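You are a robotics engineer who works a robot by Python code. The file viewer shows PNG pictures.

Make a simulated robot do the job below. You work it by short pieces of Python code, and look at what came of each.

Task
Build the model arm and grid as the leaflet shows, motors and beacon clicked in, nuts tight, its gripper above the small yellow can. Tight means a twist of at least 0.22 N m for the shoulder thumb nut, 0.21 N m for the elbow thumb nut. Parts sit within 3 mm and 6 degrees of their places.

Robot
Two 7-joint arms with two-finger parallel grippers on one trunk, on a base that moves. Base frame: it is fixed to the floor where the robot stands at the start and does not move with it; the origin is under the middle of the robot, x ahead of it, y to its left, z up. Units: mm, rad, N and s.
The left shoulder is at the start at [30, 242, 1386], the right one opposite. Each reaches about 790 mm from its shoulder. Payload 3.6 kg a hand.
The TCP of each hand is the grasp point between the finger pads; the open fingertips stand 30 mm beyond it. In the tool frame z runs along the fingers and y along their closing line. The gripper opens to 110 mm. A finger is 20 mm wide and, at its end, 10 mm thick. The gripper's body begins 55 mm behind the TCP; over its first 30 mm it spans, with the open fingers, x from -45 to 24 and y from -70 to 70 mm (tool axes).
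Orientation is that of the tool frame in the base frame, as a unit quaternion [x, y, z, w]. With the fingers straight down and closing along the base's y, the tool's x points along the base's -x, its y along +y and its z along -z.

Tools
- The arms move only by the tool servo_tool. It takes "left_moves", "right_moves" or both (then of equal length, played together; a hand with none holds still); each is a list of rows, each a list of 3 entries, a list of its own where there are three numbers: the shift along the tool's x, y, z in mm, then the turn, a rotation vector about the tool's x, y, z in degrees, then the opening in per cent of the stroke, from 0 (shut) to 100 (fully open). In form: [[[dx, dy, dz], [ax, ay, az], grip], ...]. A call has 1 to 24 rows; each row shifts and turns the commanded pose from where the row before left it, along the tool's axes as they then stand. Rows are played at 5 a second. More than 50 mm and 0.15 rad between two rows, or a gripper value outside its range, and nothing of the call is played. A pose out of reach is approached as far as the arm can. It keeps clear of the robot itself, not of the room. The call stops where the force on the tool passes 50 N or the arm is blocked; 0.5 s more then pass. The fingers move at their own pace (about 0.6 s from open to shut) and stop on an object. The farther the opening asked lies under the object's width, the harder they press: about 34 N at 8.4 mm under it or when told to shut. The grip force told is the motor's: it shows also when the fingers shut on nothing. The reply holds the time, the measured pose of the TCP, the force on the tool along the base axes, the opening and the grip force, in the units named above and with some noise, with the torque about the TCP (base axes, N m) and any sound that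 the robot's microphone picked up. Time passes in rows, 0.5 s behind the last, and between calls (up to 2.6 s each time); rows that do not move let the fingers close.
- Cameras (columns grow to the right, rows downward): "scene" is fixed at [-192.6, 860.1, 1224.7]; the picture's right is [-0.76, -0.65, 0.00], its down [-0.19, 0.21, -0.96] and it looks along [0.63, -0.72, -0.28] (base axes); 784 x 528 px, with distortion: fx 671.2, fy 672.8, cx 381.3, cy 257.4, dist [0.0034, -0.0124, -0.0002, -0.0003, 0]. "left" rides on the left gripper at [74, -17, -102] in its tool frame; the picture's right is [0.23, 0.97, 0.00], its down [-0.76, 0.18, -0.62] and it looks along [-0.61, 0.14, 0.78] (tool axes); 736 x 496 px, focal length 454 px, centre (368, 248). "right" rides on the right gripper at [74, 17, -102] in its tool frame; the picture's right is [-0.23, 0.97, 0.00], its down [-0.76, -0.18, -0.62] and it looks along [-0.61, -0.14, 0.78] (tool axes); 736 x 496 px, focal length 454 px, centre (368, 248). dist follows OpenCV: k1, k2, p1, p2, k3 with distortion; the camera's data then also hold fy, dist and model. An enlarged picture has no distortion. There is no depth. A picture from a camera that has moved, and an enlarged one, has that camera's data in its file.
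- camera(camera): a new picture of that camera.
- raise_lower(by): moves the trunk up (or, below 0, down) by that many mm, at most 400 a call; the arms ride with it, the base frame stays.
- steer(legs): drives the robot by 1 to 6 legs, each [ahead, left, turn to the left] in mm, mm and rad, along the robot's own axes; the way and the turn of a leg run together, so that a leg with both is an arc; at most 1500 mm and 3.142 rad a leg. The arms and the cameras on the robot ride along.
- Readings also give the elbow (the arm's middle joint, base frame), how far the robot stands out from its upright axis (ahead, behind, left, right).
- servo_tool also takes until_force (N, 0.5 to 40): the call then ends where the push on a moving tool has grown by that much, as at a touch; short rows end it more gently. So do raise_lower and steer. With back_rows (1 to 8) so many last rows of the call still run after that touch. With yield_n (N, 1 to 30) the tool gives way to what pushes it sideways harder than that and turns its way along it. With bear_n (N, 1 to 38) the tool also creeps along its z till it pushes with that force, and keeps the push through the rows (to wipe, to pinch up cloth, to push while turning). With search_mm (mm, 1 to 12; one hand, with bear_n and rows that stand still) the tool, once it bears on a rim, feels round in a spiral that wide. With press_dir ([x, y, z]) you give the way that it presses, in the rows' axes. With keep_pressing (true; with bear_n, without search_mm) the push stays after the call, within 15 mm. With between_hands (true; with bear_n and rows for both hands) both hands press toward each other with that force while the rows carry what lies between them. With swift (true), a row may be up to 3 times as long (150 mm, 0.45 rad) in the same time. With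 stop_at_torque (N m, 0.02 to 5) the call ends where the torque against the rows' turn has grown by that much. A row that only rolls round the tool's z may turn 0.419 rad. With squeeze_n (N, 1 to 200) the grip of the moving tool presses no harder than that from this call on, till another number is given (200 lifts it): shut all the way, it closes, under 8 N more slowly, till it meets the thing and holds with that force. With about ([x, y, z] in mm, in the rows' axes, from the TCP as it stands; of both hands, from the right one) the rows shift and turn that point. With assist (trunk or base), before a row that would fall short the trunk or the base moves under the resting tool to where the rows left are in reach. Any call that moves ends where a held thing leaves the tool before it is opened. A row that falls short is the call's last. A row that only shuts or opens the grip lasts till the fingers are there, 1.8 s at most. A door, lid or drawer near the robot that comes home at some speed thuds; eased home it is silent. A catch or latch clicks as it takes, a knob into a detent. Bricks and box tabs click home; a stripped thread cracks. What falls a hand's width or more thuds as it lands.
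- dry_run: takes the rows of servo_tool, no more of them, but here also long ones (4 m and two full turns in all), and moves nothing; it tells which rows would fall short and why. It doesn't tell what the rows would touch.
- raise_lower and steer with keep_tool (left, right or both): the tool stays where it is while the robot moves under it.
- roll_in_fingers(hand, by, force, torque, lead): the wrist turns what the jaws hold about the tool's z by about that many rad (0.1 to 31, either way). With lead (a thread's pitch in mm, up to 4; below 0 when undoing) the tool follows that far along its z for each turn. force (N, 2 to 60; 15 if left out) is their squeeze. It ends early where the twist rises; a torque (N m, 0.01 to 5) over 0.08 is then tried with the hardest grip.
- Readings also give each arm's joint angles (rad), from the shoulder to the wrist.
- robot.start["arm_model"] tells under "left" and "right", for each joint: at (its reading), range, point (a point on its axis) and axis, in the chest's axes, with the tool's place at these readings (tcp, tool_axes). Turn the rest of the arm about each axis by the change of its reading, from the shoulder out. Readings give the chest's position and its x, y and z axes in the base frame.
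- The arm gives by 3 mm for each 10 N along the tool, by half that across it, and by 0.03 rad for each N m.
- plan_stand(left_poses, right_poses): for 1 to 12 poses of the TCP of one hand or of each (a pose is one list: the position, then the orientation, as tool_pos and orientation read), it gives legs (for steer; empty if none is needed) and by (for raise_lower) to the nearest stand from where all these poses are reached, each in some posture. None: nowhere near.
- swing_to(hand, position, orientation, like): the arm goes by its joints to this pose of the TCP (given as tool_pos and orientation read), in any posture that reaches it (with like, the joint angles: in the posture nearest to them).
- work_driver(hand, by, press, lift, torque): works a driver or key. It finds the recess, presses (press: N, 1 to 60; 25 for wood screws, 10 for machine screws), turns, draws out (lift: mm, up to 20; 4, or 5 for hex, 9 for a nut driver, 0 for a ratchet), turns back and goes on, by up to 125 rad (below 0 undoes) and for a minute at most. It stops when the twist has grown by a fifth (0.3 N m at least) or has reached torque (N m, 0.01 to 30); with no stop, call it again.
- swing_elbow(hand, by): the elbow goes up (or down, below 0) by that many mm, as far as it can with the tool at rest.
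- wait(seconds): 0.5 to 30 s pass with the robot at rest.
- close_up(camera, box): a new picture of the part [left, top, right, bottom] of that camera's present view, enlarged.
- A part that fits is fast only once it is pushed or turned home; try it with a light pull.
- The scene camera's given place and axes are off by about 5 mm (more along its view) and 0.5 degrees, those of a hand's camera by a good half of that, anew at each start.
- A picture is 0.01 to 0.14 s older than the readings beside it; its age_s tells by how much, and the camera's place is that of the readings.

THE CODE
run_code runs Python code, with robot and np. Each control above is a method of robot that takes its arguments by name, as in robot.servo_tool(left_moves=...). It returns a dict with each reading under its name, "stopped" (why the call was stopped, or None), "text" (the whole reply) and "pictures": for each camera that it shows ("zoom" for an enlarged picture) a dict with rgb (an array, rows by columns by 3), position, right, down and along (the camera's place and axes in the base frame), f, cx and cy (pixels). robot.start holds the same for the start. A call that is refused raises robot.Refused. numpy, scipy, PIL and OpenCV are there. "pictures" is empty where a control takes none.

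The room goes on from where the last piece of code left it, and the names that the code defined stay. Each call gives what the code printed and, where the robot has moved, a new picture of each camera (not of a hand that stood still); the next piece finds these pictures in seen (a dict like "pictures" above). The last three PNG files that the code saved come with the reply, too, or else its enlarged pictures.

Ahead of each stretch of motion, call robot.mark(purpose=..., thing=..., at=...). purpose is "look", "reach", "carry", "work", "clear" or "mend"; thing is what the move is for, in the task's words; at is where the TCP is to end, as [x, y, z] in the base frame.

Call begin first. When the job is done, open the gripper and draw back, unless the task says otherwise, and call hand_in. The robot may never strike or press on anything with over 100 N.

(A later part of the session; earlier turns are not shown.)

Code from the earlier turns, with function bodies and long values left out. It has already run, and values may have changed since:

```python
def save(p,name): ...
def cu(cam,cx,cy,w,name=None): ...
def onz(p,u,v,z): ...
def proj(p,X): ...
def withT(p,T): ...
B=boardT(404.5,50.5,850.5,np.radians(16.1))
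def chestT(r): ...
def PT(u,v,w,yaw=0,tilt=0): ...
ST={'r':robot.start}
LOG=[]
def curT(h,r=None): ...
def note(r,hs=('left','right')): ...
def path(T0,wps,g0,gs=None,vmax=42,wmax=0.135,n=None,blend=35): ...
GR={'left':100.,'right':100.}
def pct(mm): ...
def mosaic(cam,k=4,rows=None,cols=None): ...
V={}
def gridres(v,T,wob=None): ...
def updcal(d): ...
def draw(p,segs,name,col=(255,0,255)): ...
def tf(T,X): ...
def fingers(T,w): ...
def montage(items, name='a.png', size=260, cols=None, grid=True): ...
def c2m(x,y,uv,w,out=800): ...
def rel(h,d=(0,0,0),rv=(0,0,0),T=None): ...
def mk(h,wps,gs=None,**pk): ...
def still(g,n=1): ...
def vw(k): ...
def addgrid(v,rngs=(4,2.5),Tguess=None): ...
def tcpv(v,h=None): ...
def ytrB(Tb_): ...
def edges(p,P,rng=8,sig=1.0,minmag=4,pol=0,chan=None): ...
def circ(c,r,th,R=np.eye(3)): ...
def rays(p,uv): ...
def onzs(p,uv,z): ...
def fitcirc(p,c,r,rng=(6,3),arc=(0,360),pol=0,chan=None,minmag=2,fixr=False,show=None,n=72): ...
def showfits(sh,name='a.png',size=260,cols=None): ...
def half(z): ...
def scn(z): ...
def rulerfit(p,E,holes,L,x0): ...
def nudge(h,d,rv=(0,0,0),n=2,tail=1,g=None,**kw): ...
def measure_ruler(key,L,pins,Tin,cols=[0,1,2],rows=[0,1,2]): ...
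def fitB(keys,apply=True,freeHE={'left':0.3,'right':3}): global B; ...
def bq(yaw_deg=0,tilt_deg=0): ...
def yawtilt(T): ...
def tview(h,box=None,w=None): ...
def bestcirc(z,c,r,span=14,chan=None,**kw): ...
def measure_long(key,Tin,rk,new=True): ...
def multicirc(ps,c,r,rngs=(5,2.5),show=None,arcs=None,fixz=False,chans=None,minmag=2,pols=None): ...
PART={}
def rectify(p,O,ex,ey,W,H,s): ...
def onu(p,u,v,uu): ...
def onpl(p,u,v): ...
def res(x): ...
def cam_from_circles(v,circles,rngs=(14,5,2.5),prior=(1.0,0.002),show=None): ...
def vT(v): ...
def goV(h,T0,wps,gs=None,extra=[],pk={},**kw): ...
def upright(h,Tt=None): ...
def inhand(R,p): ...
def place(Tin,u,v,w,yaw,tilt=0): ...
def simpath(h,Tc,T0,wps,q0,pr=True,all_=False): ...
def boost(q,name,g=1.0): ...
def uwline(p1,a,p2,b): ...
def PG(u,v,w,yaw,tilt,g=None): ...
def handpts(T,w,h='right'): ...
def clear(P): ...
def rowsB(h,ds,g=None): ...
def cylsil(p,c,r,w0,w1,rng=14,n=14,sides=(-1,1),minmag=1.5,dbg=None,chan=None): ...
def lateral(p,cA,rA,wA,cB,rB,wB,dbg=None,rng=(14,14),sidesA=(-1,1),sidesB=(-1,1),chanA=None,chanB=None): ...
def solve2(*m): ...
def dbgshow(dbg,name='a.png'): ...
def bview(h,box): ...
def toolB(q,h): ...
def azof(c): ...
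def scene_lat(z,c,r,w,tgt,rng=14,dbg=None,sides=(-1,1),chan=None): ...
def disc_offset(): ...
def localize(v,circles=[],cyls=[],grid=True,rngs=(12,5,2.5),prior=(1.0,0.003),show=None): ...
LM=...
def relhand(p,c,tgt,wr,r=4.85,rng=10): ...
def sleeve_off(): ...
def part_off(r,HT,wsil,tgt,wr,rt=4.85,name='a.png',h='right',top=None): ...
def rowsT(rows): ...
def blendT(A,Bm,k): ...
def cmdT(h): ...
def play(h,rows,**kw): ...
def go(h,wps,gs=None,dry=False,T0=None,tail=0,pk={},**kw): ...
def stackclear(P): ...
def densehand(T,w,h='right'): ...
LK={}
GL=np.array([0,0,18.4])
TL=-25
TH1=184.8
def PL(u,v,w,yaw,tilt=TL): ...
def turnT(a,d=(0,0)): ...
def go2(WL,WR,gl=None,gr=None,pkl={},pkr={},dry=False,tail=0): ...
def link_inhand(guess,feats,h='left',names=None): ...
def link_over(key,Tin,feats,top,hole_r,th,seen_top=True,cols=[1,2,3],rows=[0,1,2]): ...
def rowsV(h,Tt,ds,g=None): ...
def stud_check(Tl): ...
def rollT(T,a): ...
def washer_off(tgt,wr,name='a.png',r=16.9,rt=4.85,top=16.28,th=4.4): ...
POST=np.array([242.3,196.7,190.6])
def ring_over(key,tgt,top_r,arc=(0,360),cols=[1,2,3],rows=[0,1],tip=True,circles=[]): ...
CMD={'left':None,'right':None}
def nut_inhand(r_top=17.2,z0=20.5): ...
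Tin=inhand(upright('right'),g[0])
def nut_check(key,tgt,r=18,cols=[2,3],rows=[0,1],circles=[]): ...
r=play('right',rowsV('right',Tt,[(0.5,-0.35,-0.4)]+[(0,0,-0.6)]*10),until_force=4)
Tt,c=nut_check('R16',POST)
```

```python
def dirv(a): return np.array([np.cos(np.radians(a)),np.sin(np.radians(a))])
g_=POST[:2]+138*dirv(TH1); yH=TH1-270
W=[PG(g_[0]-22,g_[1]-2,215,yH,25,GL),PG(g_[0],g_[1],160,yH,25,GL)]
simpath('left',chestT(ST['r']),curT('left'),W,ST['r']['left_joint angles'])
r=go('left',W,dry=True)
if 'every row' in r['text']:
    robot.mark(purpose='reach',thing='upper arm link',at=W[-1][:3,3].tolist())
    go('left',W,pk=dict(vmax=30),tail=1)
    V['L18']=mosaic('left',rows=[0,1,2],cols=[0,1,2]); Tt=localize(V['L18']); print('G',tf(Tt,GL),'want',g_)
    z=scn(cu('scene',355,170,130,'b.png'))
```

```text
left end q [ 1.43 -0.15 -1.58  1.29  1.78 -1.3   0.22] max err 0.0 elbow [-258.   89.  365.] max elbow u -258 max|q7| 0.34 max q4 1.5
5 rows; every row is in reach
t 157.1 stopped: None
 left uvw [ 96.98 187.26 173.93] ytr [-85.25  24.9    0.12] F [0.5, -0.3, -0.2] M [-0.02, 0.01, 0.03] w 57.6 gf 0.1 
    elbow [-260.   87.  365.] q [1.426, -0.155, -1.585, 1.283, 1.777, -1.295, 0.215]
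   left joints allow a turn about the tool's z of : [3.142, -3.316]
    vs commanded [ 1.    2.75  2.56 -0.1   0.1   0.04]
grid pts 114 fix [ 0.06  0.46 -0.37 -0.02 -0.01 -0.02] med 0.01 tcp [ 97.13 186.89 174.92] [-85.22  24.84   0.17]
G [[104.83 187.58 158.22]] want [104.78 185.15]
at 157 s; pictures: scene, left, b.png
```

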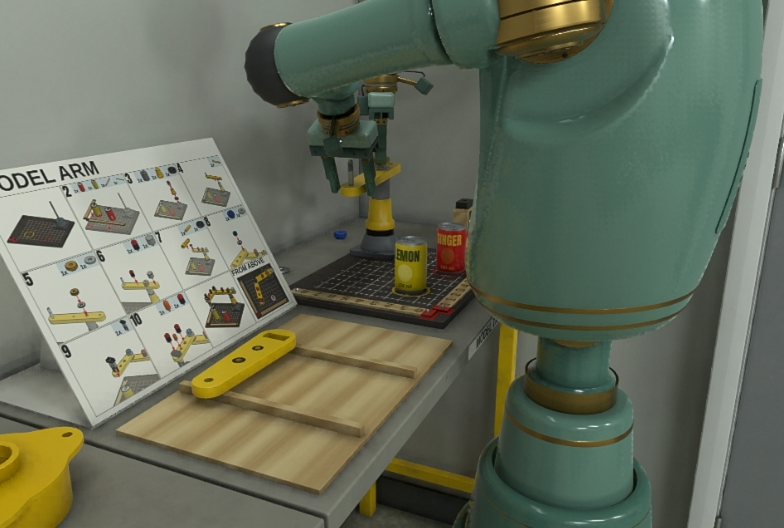

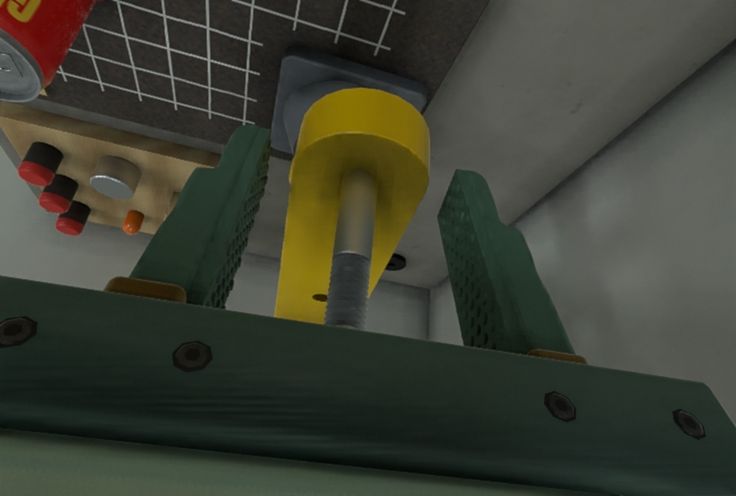

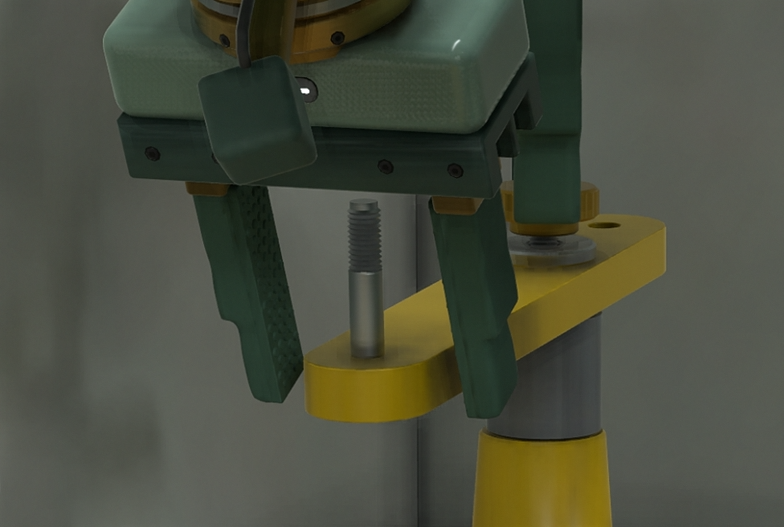

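```python
import inspect
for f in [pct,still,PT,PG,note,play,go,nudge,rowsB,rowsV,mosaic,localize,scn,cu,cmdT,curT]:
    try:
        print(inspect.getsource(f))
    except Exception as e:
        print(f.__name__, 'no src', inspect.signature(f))
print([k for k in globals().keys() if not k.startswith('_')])
```

```text
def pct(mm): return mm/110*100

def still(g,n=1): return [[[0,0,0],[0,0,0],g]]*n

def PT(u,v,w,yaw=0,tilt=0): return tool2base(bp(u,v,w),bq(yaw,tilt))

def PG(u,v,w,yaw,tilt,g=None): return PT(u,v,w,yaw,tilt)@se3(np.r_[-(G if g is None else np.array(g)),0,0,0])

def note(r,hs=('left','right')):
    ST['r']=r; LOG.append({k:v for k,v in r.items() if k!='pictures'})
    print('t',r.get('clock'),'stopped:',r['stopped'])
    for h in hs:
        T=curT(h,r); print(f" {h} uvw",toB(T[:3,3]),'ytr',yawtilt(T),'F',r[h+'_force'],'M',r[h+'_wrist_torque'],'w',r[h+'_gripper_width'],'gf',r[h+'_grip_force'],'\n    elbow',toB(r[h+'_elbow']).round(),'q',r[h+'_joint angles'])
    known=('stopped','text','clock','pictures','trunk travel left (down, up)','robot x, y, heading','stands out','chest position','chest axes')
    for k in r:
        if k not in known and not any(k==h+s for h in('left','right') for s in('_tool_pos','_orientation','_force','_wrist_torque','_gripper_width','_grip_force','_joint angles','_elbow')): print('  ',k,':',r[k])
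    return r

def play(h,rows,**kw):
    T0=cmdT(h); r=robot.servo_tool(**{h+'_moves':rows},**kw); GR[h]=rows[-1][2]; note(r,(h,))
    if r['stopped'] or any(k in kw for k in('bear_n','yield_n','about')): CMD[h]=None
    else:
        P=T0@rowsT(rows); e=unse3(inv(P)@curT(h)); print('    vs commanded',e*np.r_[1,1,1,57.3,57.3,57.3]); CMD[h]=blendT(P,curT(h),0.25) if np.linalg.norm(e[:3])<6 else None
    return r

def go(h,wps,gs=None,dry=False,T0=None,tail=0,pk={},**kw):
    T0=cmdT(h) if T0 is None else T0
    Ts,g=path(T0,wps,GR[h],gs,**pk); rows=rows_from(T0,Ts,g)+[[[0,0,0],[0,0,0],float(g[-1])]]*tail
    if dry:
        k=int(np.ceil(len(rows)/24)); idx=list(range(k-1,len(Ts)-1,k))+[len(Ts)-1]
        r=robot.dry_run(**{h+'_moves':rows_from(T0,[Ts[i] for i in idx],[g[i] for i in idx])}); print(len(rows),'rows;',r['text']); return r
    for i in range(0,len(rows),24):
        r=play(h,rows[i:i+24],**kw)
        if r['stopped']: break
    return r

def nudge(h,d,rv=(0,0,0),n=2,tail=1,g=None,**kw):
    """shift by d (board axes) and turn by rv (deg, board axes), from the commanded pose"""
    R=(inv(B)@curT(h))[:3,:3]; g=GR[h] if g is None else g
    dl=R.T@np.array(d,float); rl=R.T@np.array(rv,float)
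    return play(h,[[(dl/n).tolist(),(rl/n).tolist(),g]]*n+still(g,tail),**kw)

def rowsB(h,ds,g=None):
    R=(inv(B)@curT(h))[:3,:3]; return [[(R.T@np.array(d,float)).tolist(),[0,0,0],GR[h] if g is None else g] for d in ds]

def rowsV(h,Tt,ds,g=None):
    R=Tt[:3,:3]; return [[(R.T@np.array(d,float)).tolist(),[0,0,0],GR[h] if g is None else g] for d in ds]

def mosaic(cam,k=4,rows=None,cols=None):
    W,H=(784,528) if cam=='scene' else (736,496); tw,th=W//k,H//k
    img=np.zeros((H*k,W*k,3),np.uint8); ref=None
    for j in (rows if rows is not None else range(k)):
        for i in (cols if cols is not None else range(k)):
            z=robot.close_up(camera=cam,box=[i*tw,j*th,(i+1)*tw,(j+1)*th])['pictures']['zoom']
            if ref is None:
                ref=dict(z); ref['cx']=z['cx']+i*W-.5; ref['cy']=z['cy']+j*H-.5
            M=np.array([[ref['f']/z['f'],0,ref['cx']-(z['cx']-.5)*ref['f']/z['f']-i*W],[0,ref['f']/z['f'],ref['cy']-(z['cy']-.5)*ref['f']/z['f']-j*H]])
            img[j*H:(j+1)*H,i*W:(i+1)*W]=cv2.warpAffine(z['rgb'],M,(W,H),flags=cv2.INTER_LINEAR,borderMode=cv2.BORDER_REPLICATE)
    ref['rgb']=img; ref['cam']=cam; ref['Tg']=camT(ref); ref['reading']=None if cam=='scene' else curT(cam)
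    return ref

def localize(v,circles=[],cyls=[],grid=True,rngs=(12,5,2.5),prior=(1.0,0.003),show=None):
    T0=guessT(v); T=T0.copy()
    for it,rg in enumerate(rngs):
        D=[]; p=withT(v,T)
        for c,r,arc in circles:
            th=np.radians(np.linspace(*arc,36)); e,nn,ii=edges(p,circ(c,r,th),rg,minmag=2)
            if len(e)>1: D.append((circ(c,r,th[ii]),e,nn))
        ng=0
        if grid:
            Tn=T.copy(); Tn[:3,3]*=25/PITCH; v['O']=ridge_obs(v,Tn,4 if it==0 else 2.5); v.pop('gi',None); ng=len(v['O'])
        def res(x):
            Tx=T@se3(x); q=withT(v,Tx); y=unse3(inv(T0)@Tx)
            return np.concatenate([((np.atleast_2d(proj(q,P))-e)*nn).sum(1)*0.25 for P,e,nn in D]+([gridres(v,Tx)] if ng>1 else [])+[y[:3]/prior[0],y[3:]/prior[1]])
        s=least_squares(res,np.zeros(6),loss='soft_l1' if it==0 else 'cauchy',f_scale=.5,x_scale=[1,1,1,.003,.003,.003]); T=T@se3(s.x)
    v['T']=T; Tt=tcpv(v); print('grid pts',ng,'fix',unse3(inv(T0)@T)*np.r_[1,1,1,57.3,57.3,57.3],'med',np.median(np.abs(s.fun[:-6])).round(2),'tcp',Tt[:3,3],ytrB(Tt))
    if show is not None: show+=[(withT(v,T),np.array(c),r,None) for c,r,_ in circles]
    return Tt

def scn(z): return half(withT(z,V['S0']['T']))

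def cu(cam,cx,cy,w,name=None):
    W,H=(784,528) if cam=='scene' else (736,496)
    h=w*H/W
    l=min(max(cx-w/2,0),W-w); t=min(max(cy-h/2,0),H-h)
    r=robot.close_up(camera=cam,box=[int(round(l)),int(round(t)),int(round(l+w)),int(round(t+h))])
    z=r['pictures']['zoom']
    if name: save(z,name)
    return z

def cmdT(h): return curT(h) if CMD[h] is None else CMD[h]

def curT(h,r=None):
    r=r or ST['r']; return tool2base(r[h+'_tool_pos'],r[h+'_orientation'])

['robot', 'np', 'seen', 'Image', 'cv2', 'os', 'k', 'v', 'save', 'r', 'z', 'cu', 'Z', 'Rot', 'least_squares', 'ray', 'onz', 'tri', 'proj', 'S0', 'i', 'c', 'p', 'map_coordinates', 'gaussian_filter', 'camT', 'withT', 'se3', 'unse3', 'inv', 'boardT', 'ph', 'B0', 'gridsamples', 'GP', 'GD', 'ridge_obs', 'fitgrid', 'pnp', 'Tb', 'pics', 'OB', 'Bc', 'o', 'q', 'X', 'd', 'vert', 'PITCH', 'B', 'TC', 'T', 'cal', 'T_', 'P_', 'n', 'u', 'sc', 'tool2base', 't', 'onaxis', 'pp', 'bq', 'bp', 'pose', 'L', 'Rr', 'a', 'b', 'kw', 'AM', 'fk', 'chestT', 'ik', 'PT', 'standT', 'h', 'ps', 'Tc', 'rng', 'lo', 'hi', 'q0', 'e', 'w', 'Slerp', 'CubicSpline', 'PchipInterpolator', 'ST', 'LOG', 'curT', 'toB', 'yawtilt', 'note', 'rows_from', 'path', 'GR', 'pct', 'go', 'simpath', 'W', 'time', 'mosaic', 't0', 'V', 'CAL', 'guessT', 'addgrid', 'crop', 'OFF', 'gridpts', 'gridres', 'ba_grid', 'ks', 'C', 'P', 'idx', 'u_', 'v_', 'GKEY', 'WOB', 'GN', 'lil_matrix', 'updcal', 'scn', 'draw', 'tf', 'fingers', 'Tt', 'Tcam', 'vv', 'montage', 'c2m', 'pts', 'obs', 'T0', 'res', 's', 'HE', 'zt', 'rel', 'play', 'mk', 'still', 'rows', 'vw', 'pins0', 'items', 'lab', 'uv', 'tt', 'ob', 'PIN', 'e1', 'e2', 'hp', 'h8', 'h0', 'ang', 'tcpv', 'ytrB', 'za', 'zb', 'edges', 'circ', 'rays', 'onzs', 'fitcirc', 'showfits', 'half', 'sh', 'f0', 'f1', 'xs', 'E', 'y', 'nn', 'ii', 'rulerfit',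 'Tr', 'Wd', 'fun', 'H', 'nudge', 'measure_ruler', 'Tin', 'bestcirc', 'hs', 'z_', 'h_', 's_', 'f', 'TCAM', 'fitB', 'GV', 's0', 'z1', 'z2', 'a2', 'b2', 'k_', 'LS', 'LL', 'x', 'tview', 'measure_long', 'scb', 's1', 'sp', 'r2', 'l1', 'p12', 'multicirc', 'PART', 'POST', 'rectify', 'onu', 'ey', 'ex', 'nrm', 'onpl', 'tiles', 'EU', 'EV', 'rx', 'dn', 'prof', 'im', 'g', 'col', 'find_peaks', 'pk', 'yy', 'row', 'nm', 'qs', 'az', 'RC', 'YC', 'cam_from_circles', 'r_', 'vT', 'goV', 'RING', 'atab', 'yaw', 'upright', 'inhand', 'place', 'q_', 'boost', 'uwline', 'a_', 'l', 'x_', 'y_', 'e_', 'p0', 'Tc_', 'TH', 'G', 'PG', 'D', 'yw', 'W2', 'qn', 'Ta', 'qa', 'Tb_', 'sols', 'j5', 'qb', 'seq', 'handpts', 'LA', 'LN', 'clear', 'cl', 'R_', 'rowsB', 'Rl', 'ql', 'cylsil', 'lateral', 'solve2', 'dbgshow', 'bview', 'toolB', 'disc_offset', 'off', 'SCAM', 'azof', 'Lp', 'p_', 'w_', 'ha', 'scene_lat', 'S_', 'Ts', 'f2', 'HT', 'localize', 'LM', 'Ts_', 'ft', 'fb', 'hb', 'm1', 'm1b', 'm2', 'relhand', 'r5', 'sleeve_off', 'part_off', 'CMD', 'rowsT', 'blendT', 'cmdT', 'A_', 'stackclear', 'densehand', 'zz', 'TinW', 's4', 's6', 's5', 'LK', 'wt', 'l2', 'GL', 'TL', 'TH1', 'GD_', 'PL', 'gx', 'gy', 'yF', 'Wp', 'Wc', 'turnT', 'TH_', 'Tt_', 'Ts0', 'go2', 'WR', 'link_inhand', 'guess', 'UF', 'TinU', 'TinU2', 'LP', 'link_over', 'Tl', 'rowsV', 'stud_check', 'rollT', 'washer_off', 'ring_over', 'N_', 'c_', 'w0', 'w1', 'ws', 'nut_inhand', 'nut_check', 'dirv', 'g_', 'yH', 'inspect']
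at 157 s; pictures: none, as the robot has not moved
```

```python
for c in ['scene','left','right']:
    p=robot.camera(camera=c)['pictures'][c]
    save(p,'now_'+c)
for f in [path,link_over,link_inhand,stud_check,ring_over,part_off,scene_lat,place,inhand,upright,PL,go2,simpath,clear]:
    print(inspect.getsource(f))
print(LK,PART,LM)
```

```text
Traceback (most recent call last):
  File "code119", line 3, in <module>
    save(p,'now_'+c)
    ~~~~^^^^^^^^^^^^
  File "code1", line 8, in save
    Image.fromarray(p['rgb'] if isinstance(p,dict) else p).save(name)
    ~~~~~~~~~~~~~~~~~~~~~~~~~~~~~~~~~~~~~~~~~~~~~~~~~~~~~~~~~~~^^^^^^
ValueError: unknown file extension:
at 157 s; pictures: none, as the robot has not moved
```

```python
for c in ['scene','left','right']:
    p=robot.camera(camera=c)['pictures'][c]
    save(p,'now_'+c+'.png')
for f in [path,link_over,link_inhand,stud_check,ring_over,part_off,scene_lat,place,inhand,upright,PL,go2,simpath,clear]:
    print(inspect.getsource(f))
print(LK,PART,LM)
```

```text
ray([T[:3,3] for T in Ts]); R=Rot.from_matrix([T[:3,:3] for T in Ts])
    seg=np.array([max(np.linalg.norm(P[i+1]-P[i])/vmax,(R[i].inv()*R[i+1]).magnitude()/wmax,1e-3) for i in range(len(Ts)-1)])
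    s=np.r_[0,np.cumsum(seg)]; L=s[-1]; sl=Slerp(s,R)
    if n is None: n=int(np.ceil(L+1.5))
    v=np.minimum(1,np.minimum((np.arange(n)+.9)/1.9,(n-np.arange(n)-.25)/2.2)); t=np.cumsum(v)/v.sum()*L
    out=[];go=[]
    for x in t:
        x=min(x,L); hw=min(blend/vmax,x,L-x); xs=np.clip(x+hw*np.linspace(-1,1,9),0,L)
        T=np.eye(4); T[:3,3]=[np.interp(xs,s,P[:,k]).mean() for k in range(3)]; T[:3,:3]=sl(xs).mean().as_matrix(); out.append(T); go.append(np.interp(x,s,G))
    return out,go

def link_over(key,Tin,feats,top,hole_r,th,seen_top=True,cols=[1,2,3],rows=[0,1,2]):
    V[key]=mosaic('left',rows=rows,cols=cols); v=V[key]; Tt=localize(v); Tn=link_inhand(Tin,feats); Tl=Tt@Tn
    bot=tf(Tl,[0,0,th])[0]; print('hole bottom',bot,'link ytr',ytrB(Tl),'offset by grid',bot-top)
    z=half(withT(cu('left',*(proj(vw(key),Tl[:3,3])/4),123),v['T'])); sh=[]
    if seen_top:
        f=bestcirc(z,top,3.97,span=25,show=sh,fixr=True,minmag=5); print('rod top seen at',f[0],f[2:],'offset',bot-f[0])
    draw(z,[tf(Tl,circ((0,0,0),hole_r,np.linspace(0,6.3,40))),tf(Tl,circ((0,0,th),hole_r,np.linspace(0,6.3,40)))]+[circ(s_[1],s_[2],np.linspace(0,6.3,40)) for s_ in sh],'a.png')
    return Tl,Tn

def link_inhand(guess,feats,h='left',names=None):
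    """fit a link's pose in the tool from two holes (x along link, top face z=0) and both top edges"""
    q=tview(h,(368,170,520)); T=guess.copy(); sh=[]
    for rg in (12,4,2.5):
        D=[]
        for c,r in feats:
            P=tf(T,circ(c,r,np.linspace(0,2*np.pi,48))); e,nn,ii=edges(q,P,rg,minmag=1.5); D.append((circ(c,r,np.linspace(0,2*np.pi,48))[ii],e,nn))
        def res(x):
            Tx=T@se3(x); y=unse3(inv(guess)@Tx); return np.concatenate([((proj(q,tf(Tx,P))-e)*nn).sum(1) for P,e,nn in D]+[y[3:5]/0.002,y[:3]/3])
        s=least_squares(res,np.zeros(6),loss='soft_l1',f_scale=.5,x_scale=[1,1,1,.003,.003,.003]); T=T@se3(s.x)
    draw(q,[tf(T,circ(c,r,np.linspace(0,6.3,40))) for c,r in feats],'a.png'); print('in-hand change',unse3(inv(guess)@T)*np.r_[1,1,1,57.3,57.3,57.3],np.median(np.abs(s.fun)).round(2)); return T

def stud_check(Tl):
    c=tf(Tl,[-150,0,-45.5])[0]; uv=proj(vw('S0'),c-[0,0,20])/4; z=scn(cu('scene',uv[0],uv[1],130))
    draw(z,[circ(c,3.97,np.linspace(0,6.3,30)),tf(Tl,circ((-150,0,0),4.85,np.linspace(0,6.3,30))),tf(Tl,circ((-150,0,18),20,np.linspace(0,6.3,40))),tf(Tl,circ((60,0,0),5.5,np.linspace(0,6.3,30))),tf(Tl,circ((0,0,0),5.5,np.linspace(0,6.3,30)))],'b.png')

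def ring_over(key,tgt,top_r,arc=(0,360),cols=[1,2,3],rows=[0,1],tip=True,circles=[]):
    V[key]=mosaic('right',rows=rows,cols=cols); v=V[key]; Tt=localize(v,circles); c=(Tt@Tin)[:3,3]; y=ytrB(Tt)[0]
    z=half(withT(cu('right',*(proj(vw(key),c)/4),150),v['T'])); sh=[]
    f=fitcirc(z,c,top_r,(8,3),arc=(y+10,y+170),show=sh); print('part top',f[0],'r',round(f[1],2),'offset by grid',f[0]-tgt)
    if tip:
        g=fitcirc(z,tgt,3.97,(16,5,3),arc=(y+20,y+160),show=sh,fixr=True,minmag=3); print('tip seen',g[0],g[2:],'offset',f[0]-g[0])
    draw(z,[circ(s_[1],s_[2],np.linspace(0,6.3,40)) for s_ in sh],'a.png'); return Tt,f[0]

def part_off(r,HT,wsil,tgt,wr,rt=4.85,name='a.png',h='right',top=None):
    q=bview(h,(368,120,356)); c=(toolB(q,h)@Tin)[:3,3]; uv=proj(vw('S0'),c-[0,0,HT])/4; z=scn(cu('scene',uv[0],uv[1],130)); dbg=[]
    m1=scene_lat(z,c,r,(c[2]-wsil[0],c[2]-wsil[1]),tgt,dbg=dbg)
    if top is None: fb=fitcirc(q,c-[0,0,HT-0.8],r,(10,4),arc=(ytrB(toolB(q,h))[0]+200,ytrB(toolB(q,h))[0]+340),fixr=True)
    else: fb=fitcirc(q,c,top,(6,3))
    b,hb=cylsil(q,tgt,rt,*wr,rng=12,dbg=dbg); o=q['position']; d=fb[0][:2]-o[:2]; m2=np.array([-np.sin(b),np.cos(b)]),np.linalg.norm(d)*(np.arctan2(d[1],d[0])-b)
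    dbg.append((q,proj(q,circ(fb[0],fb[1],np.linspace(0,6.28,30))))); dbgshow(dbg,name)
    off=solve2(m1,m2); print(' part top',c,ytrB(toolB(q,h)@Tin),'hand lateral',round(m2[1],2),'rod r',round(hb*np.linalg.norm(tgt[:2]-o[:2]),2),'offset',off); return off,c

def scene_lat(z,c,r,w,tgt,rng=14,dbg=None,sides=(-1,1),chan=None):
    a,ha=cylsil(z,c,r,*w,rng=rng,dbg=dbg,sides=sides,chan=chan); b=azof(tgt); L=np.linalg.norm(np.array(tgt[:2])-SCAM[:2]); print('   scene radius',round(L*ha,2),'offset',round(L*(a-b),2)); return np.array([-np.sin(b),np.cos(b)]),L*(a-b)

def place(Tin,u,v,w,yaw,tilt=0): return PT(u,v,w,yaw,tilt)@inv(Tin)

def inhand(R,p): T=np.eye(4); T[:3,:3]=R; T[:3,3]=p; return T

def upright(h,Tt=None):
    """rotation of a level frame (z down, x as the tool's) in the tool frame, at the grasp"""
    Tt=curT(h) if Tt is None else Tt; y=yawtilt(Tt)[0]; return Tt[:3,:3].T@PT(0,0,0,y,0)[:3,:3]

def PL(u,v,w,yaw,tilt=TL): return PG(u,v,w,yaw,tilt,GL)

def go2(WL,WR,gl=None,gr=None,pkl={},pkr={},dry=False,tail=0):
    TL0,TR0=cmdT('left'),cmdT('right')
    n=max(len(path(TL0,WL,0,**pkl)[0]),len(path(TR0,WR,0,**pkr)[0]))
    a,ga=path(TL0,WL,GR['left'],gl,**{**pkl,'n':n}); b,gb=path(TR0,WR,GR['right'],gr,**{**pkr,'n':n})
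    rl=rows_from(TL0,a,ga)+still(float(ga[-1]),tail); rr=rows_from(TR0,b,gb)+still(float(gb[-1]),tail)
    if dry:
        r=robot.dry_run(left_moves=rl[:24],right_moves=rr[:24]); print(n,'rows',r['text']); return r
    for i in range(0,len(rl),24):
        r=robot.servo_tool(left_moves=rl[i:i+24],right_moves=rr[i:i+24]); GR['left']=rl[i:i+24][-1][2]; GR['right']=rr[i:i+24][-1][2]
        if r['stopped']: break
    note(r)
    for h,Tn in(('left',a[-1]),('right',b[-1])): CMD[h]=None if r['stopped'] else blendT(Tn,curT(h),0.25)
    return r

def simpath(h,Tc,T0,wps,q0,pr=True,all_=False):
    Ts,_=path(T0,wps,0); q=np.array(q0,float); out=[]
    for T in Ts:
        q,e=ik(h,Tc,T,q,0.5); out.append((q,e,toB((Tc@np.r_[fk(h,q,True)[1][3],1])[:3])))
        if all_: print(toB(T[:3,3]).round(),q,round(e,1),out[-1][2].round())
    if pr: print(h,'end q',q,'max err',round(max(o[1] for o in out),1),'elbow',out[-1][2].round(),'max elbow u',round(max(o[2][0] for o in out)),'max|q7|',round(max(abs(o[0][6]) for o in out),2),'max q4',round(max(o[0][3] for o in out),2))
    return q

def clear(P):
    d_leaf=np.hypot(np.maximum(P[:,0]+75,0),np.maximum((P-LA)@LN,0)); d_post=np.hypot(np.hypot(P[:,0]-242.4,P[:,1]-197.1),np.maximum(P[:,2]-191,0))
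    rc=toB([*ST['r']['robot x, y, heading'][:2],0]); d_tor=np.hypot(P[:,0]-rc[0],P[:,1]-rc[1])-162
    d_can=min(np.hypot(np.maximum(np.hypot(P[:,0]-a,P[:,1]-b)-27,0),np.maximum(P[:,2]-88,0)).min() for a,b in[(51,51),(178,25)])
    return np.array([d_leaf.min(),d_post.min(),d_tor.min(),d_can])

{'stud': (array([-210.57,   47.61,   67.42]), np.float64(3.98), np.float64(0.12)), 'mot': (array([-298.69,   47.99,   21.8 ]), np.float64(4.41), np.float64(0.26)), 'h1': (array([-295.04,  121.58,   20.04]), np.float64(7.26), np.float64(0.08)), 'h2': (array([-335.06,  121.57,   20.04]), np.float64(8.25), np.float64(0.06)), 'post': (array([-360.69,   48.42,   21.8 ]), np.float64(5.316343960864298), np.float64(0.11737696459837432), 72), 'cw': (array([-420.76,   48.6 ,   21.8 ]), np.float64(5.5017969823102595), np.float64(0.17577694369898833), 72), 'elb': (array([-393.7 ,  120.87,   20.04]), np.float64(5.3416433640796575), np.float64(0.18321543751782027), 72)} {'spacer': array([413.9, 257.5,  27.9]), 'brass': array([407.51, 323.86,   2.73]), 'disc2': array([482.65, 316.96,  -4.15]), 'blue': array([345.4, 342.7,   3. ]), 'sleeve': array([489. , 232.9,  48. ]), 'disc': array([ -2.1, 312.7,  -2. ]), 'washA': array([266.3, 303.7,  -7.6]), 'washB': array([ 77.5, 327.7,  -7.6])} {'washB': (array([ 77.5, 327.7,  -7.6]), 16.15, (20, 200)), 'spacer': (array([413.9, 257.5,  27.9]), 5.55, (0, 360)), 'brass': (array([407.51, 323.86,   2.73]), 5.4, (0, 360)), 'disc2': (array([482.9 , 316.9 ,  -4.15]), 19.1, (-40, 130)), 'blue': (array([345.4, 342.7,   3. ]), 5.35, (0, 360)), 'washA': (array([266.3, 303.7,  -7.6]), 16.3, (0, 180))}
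at 157 s; pictures: now_scene.png, now_left.png, now_right.png
```

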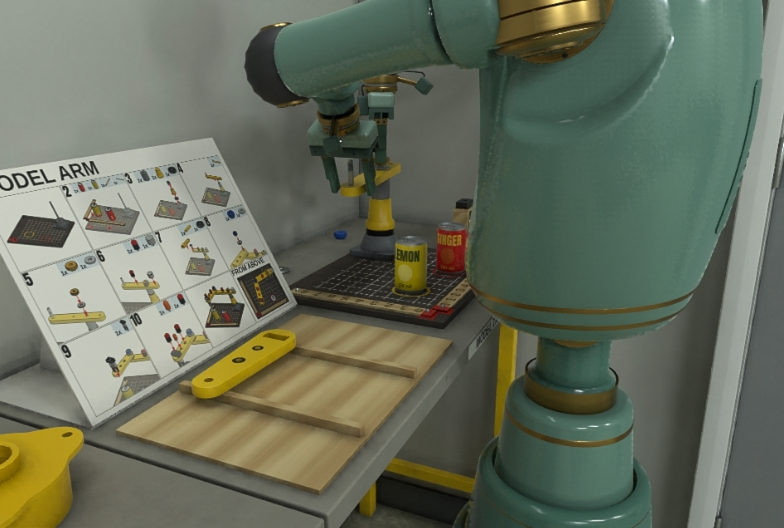

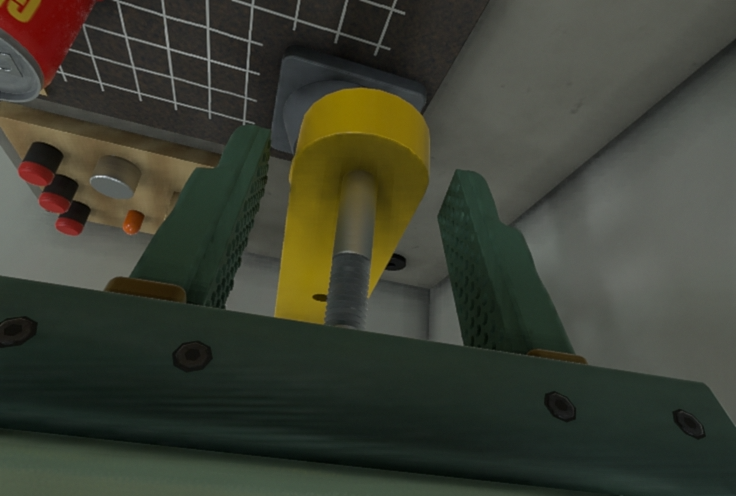

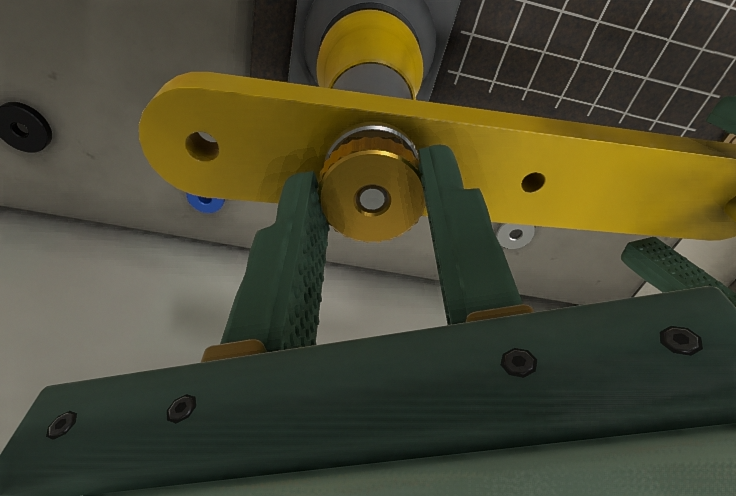

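```python
cu('scene',110,330,170,'a.png'); cu('scene',215,250,170,'b.png'); cu('scene',165,350,150,'c.png')
print(GR, CMD['left'] is None, CMD['right'] is None, TL)
```

```text
{'left': 52.72727272727272, 'right': 21.818181818181817} False True -25
at 157 s; pictures: a.png, b.png, c.png
```

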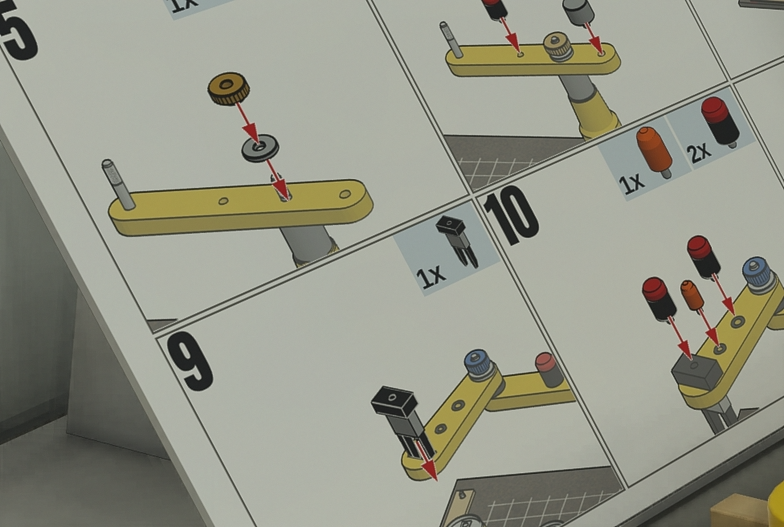

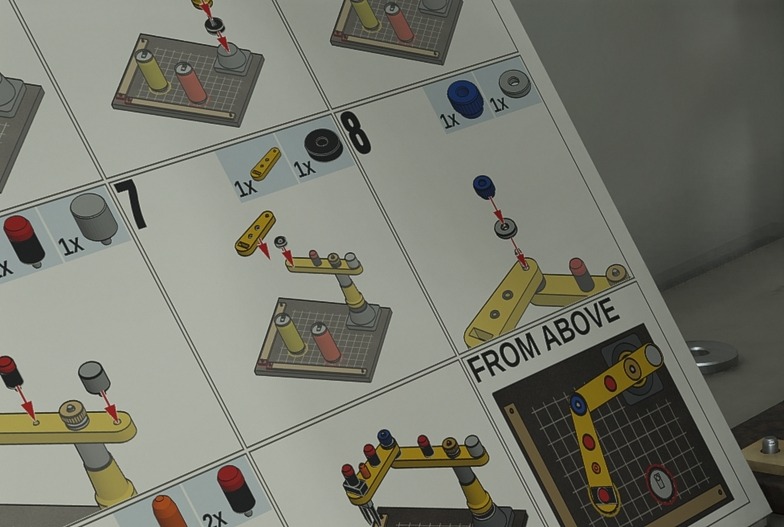

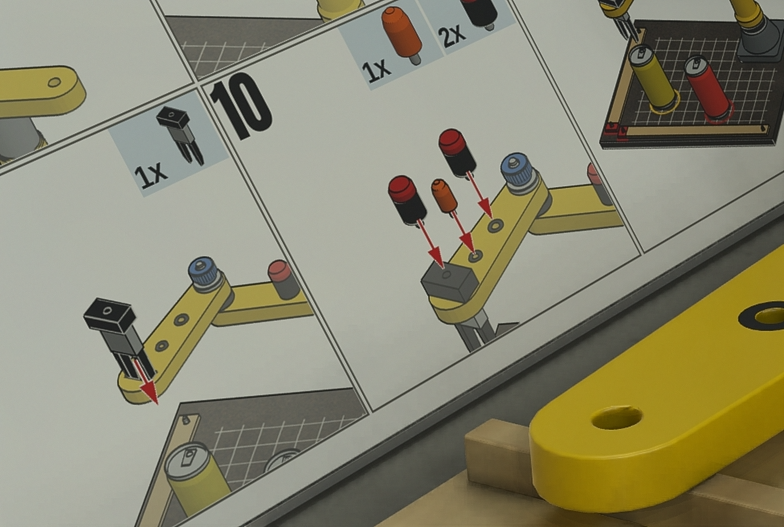

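```python
robot.mark(purpose='work',thing='upper arm link (steady it for the shoulder thumb nut)',at=(curT('left')[:3,3]+B[:3,:3]@np.array([0,-2.6,1.5])).tolist())
r=nudge('left',(0,-2.6,1.5),n=3,tail=2,g=pct(42.5))
V['F1']=mosaic('left',rows=[0,1,2],cols=[0,1,2]); Tt=localize(V['F1']); print('G',tf(Tt,GL))
```

```text
t 158.1 stopped: None
 left uvw [ 97.16 183.88 176.43] ytr [-85.2   24.82   0.21] F [-0.1, 0.1, -0.3] M [-0.01, 0.01, -0.02] w 42.8 gf 0.1 
    elbow [-257.   92.  366.] q [1.431, -0.15, -1.585, 1.3, 1.777, -1.297, 0.23]
   left_mean force : [-0.37, 0.06, 0.36]
   right_mean force : [-2.04, 0.37, -1.66]
   left joints allow a turn about the tool's z of : [3.142, -3.316]
    vs commanded [ 0.22  1.27  1.07 -0.18  0.16 -0.01]
grid pts 113 fix [ 1.12 -0.08  0.37  0.08 -0.02 -0.03] med 0.03 tcp [ 97.1  183.59 177.52] [-85.18  24.84   0.18]
G [[104.8  184.3  160.82]]
at 158 s; pictures: scene, left, 695_zoom.png, 696_zoom.png, 697_zoom.png
```

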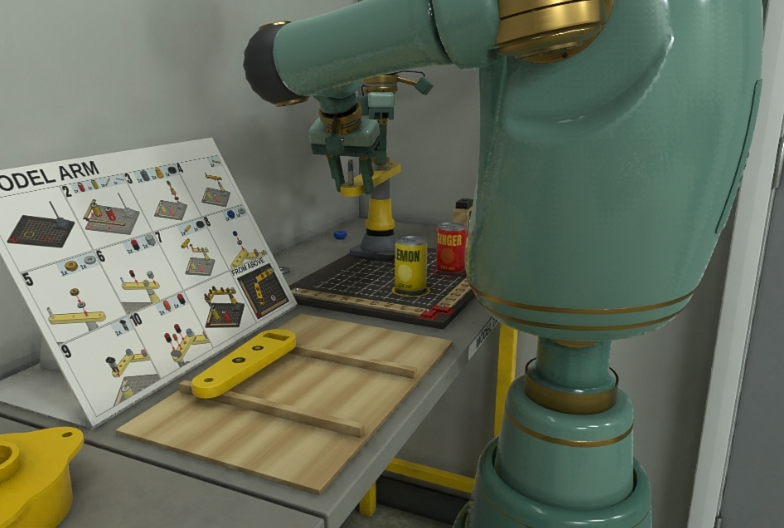

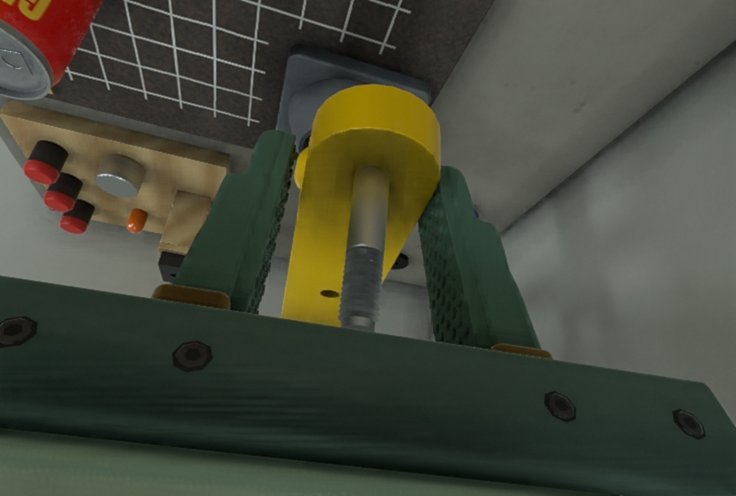

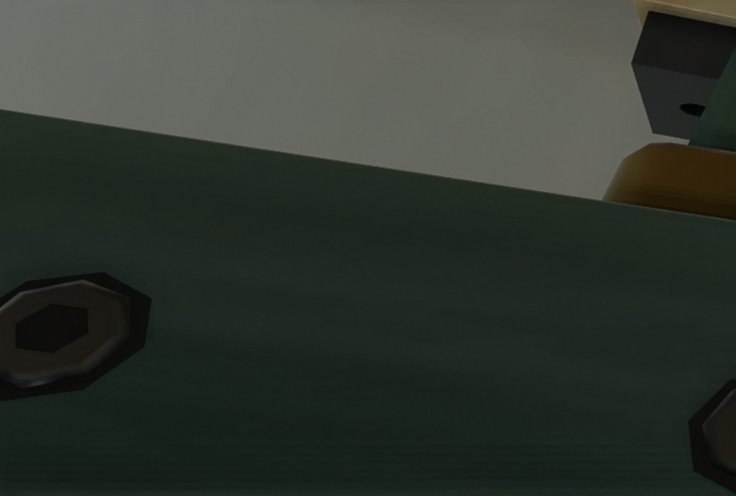

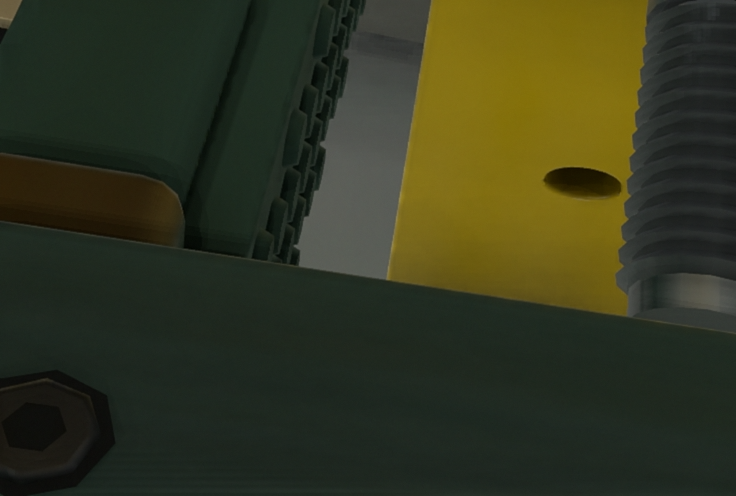

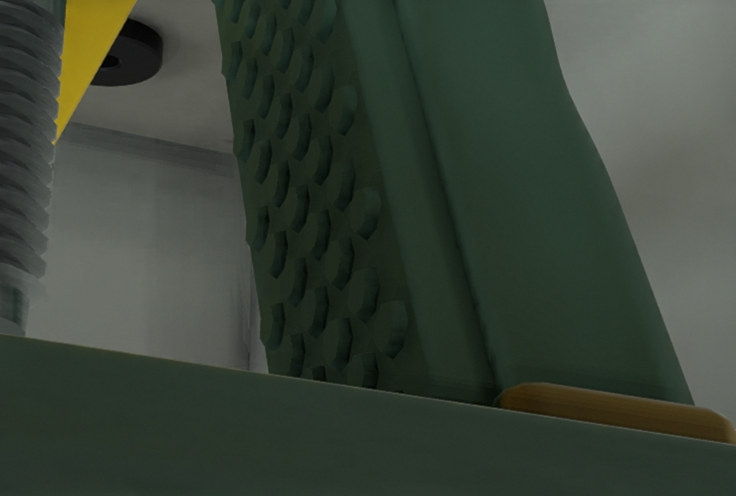

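```python
v=V['F1']; q=vw('F1'); print(q['rgb'].shape)
z=half(withT(cu('left',368,200,330),v['T']))
# stud silhouettes
dbg=[]; c=np.array([93,185,165.])
a,ha=cylsil(z,c,4.85,170,182,rng=30,dbg=dbg)
o=z['position']; print('cam',o,'az',np.degrees(a),'dist by radius',4.85/np.sin(ha))
L_=np.linalg.norm(c[:2]-o[:2]); print('stud at',o[:2]+L_*np.array([np.cos(a),np.sin(a)]))
save(z,'a.png')
for P in [(304,262),(311,120),(440,160),(372,128)]:
    for w in (160,162,164): print(P,w,onz(q,np.array(P)*4,w))
```

```text
(1984, 2944, 3)
cam [-10.18 159.92 237.85] az 13.545998427149765 dist by radius 103.30397856824642
stud at [ 93.05 184.79]
Traceback (most recent call last):
  File "code123", line 10, in <module>
    for w in (160,162,164): print(P,w,onz(q,np.array(P)*4,w))
                                      ~~~^^^^^^^^^^^^^^^^^^^
TypeError: onz() missing 1 required positional argument: 'z'
at 158 s; pictures: a.png
```

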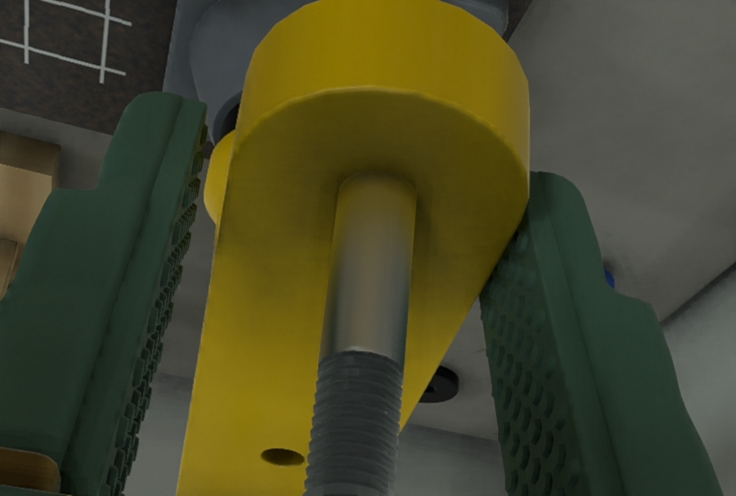

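```python
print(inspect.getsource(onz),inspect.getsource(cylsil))
for P in [(232,150),(216,245),(200,345),(180,480),(528,185),(490,275),(440,360),(405,420)]:
    print(P,[onz(z,P[0],P[1],w).round(1).tolist() for w in (161,163)])
print([ (l.get('clock'),l.get('left_gripper_width'),l.get('left_grip_force')) for l in LOG if l.get('left_grip_force',0)>5][-4:])
```

```text
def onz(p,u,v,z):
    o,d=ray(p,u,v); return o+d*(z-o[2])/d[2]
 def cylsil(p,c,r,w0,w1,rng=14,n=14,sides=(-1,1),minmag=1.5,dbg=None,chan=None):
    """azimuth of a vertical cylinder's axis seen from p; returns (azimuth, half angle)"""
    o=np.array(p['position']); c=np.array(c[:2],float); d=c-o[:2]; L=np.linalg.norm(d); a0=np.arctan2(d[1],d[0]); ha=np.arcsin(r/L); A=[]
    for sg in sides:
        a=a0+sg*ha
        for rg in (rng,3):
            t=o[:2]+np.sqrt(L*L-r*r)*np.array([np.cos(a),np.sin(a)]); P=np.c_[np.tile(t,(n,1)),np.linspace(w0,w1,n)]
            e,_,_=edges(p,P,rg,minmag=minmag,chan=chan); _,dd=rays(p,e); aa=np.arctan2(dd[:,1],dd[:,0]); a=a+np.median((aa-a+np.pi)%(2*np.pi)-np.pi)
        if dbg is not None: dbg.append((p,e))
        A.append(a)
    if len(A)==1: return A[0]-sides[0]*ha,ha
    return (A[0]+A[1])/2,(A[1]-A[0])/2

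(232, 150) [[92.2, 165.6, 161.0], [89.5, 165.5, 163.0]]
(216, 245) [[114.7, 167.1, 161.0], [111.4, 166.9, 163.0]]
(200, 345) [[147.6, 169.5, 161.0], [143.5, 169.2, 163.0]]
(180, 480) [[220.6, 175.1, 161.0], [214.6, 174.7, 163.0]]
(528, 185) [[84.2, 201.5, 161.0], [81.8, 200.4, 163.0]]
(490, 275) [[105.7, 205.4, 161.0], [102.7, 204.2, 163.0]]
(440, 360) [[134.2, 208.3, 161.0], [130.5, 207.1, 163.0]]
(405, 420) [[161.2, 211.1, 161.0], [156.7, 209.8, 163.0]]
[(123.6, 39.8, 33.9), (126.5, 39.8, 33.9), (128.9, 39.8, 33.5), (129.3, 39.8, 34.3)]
at 158 s; pictures: none, as the robot has not moved
```

```python
robot.mark(purpose='work',thing='shoulder thumb nut',at=(curT('right')[:3,3]-[0,0,3]).tolist())
r=robot.roll_in_fingers(hand='right',by=22,force=15,torque=0.3,lead=1.5); CMD['right']=None; note(r); print(r['text'])
```

```text
t 216.8 stopped: None
 left uvw [ 97.19 183.97 176.33] ytr [-85.2   24.82   0.21] F [0.0, 0.0, 0.5] M [0.02, -0.02, -0.03] w 42.8 gf 0.0 
    elbow [-261.   91.  369.] q [1.431, -0.152, -1.585, 1.3, 1.777, -1.297, 0.23]
 right uvw [240.76 197.62 208.65] ytr [-74.23  -0.26   0.68] F [0.0, -0.3, 0.4] M [-0.01, -0.03, 0.01] w 51.4 gf 0.0 
    elbow [445. -15. 410.] q [1.452, 1.223, -1.45, 2.007, 2.072, -1.857, 2.756]
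   left_mean force : [0.1, -0.12, 0.02]
   right_mean force : [-0.51, 0.12, -0.62]
   fingers rolled : 17.453
   strokes : 7
clock: 216.8
left_tool_pos: [605.7, 6.7, 1029.1]
left_orientation: [0.555, 0.804, -0.121, 0.178]
left_force: [0.0, 0.0, 0.5]
left_mean force: [0.1, -0.12, 0.02]
left_wrist_torque: [0.02, -0.02, -0.03]
left_gripper_width: 42.8
left_grip_force: 0.0
left_joint angles: [1.431, -0.152, -1.585, 1.3, 1.777, -1.297, 0.23]
left_elbow: [417.9, 325.4, 1221.3]
right_tool_pos: [658.2, -127.6, 1061.5]
right_orientation: [0.487, 0.873, 0.006, 0.001]
right_force: [0.0, -0.3, 0.4]
right_mean force: [-0.51, 0.12, -0.62]
right_wrist_torque: [-0.01, -0.03, 0.01]
right_gripper_width: 51.4
right_grip_force: 0.0
right_joint angles: [1.452, 1.223, -1.45, 2.007, 2.072, -1.857, 2.756]
right_elbow: [510.1, -382.3, 1262.8]
trunk travel left (down, up): [-399.0, 364.0]
robot x, y, heading: [156.7, 50.0, 0.37]
stands out: [464.0, 324.0, 302.0, 593.0]
chest position: [181.3, 54.3, 1285.2]
chest axes: [[0.9309, 0.3577, -0.0739], [-0.3586, 0.9335, 0.0002], [0.069, 0.0263, 0.9973]]
fingers rolled: 17.453
strokes: 7
at 217 s; pictures: scene, right
```

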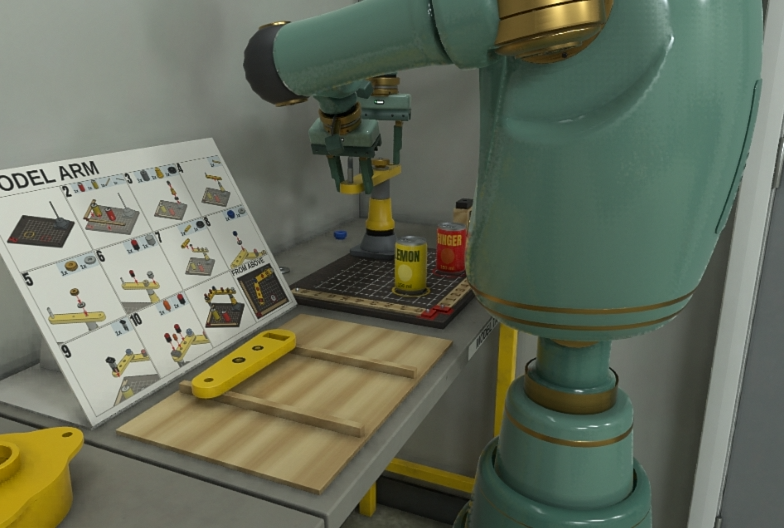

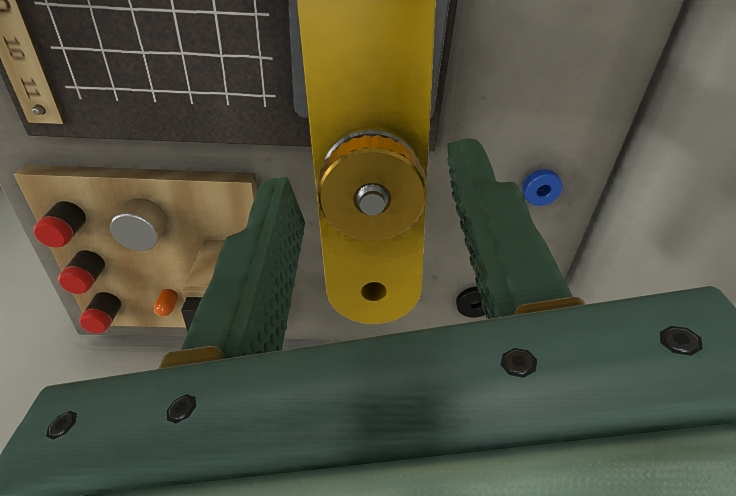

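```python
V['N1']=mosaic('right'); Tt=localize(V['N1'])
cu('scene',378,175,100,'a.png'); cu('right',368,190,200,'b.png'); p=robot.camera(camera='left')['pictures']['left']; save(p,'c.png')
```

```text
grid pts 80 fix [-0.64  0.24 -0.22 -0.01 -0.05 -0.04] med 0.02 tcp [242.22 196.56 209.17] [-74.2   -0.19   0.67]
at 217 s; pictures: a.png, b.png, c.png
```

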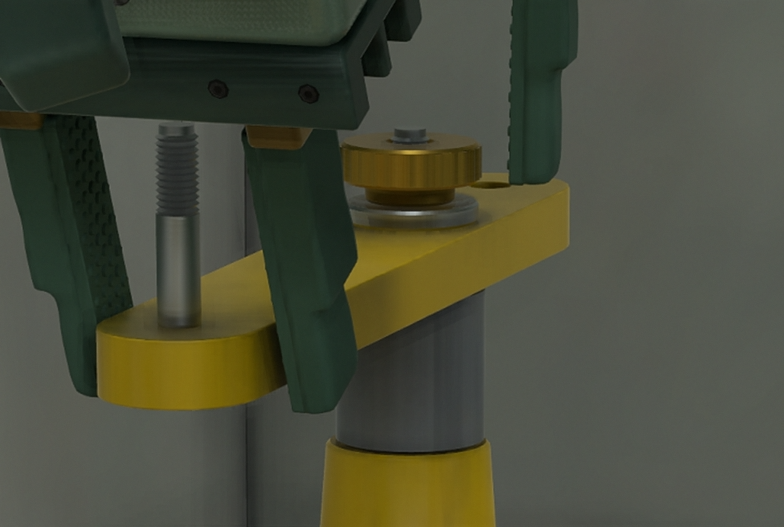

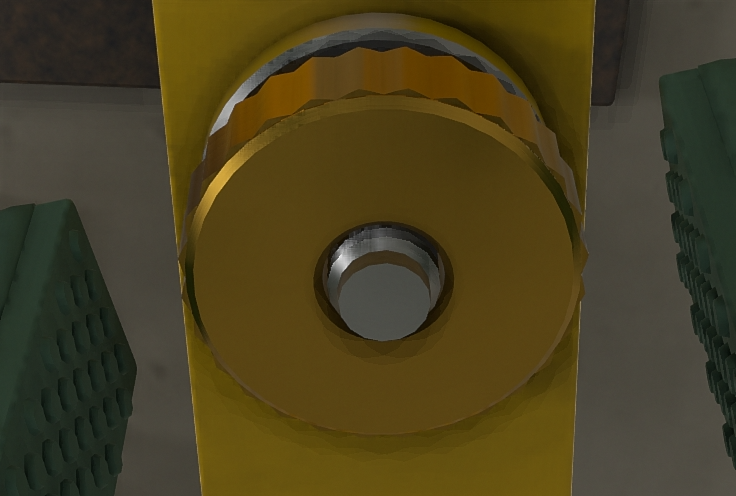

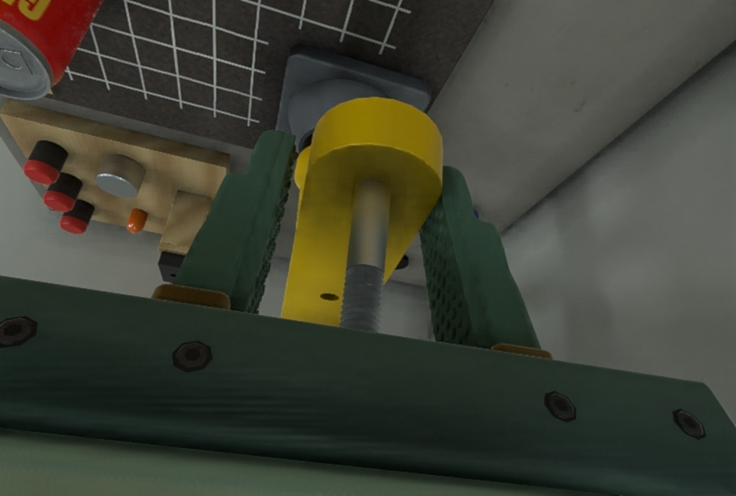

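```python
r=robot.roll_in_fingers(hand='right',by=10,force=15,torque=0.3,lead=1.5); CMD['right']=None; note(r)
cu('scene',378,175,100,'a.png')
```

```text
t 267.3 stopped: None
 left uvw [ 97.22 184.07 176.43] ytr [-85.2   24.82   0.21] F [-0.1, -0.3, 0.0] M [-0.02, -0.02, 0.0] w 42.8 gf 0.1 
    elbow [-261.   91.  369.] q [1.431, -0.152, -1.585, 1.3, 1.777, -1.297, 0.23]
 right uvw [240.95 197.57 208.75] ytr [72.95  0.77 -0.4 ] F [0.3, 0.9, 0.2] M [0.0, 0.03, 0.0] w 52.1 gf 0.1 
    elbow [445. -15. 385.] q [1.199, 1.199, -1.145, 2.004, 2.086, -1.99, 0.237]
   left_mean force : [-0.23, 0.12, 0.04]
   right_mean force : [-0.24, -0.41, -0.14]
   fingers rolled : 10.001
   strokes : 5
at 267 s; pictures: scene, right, a.png
```

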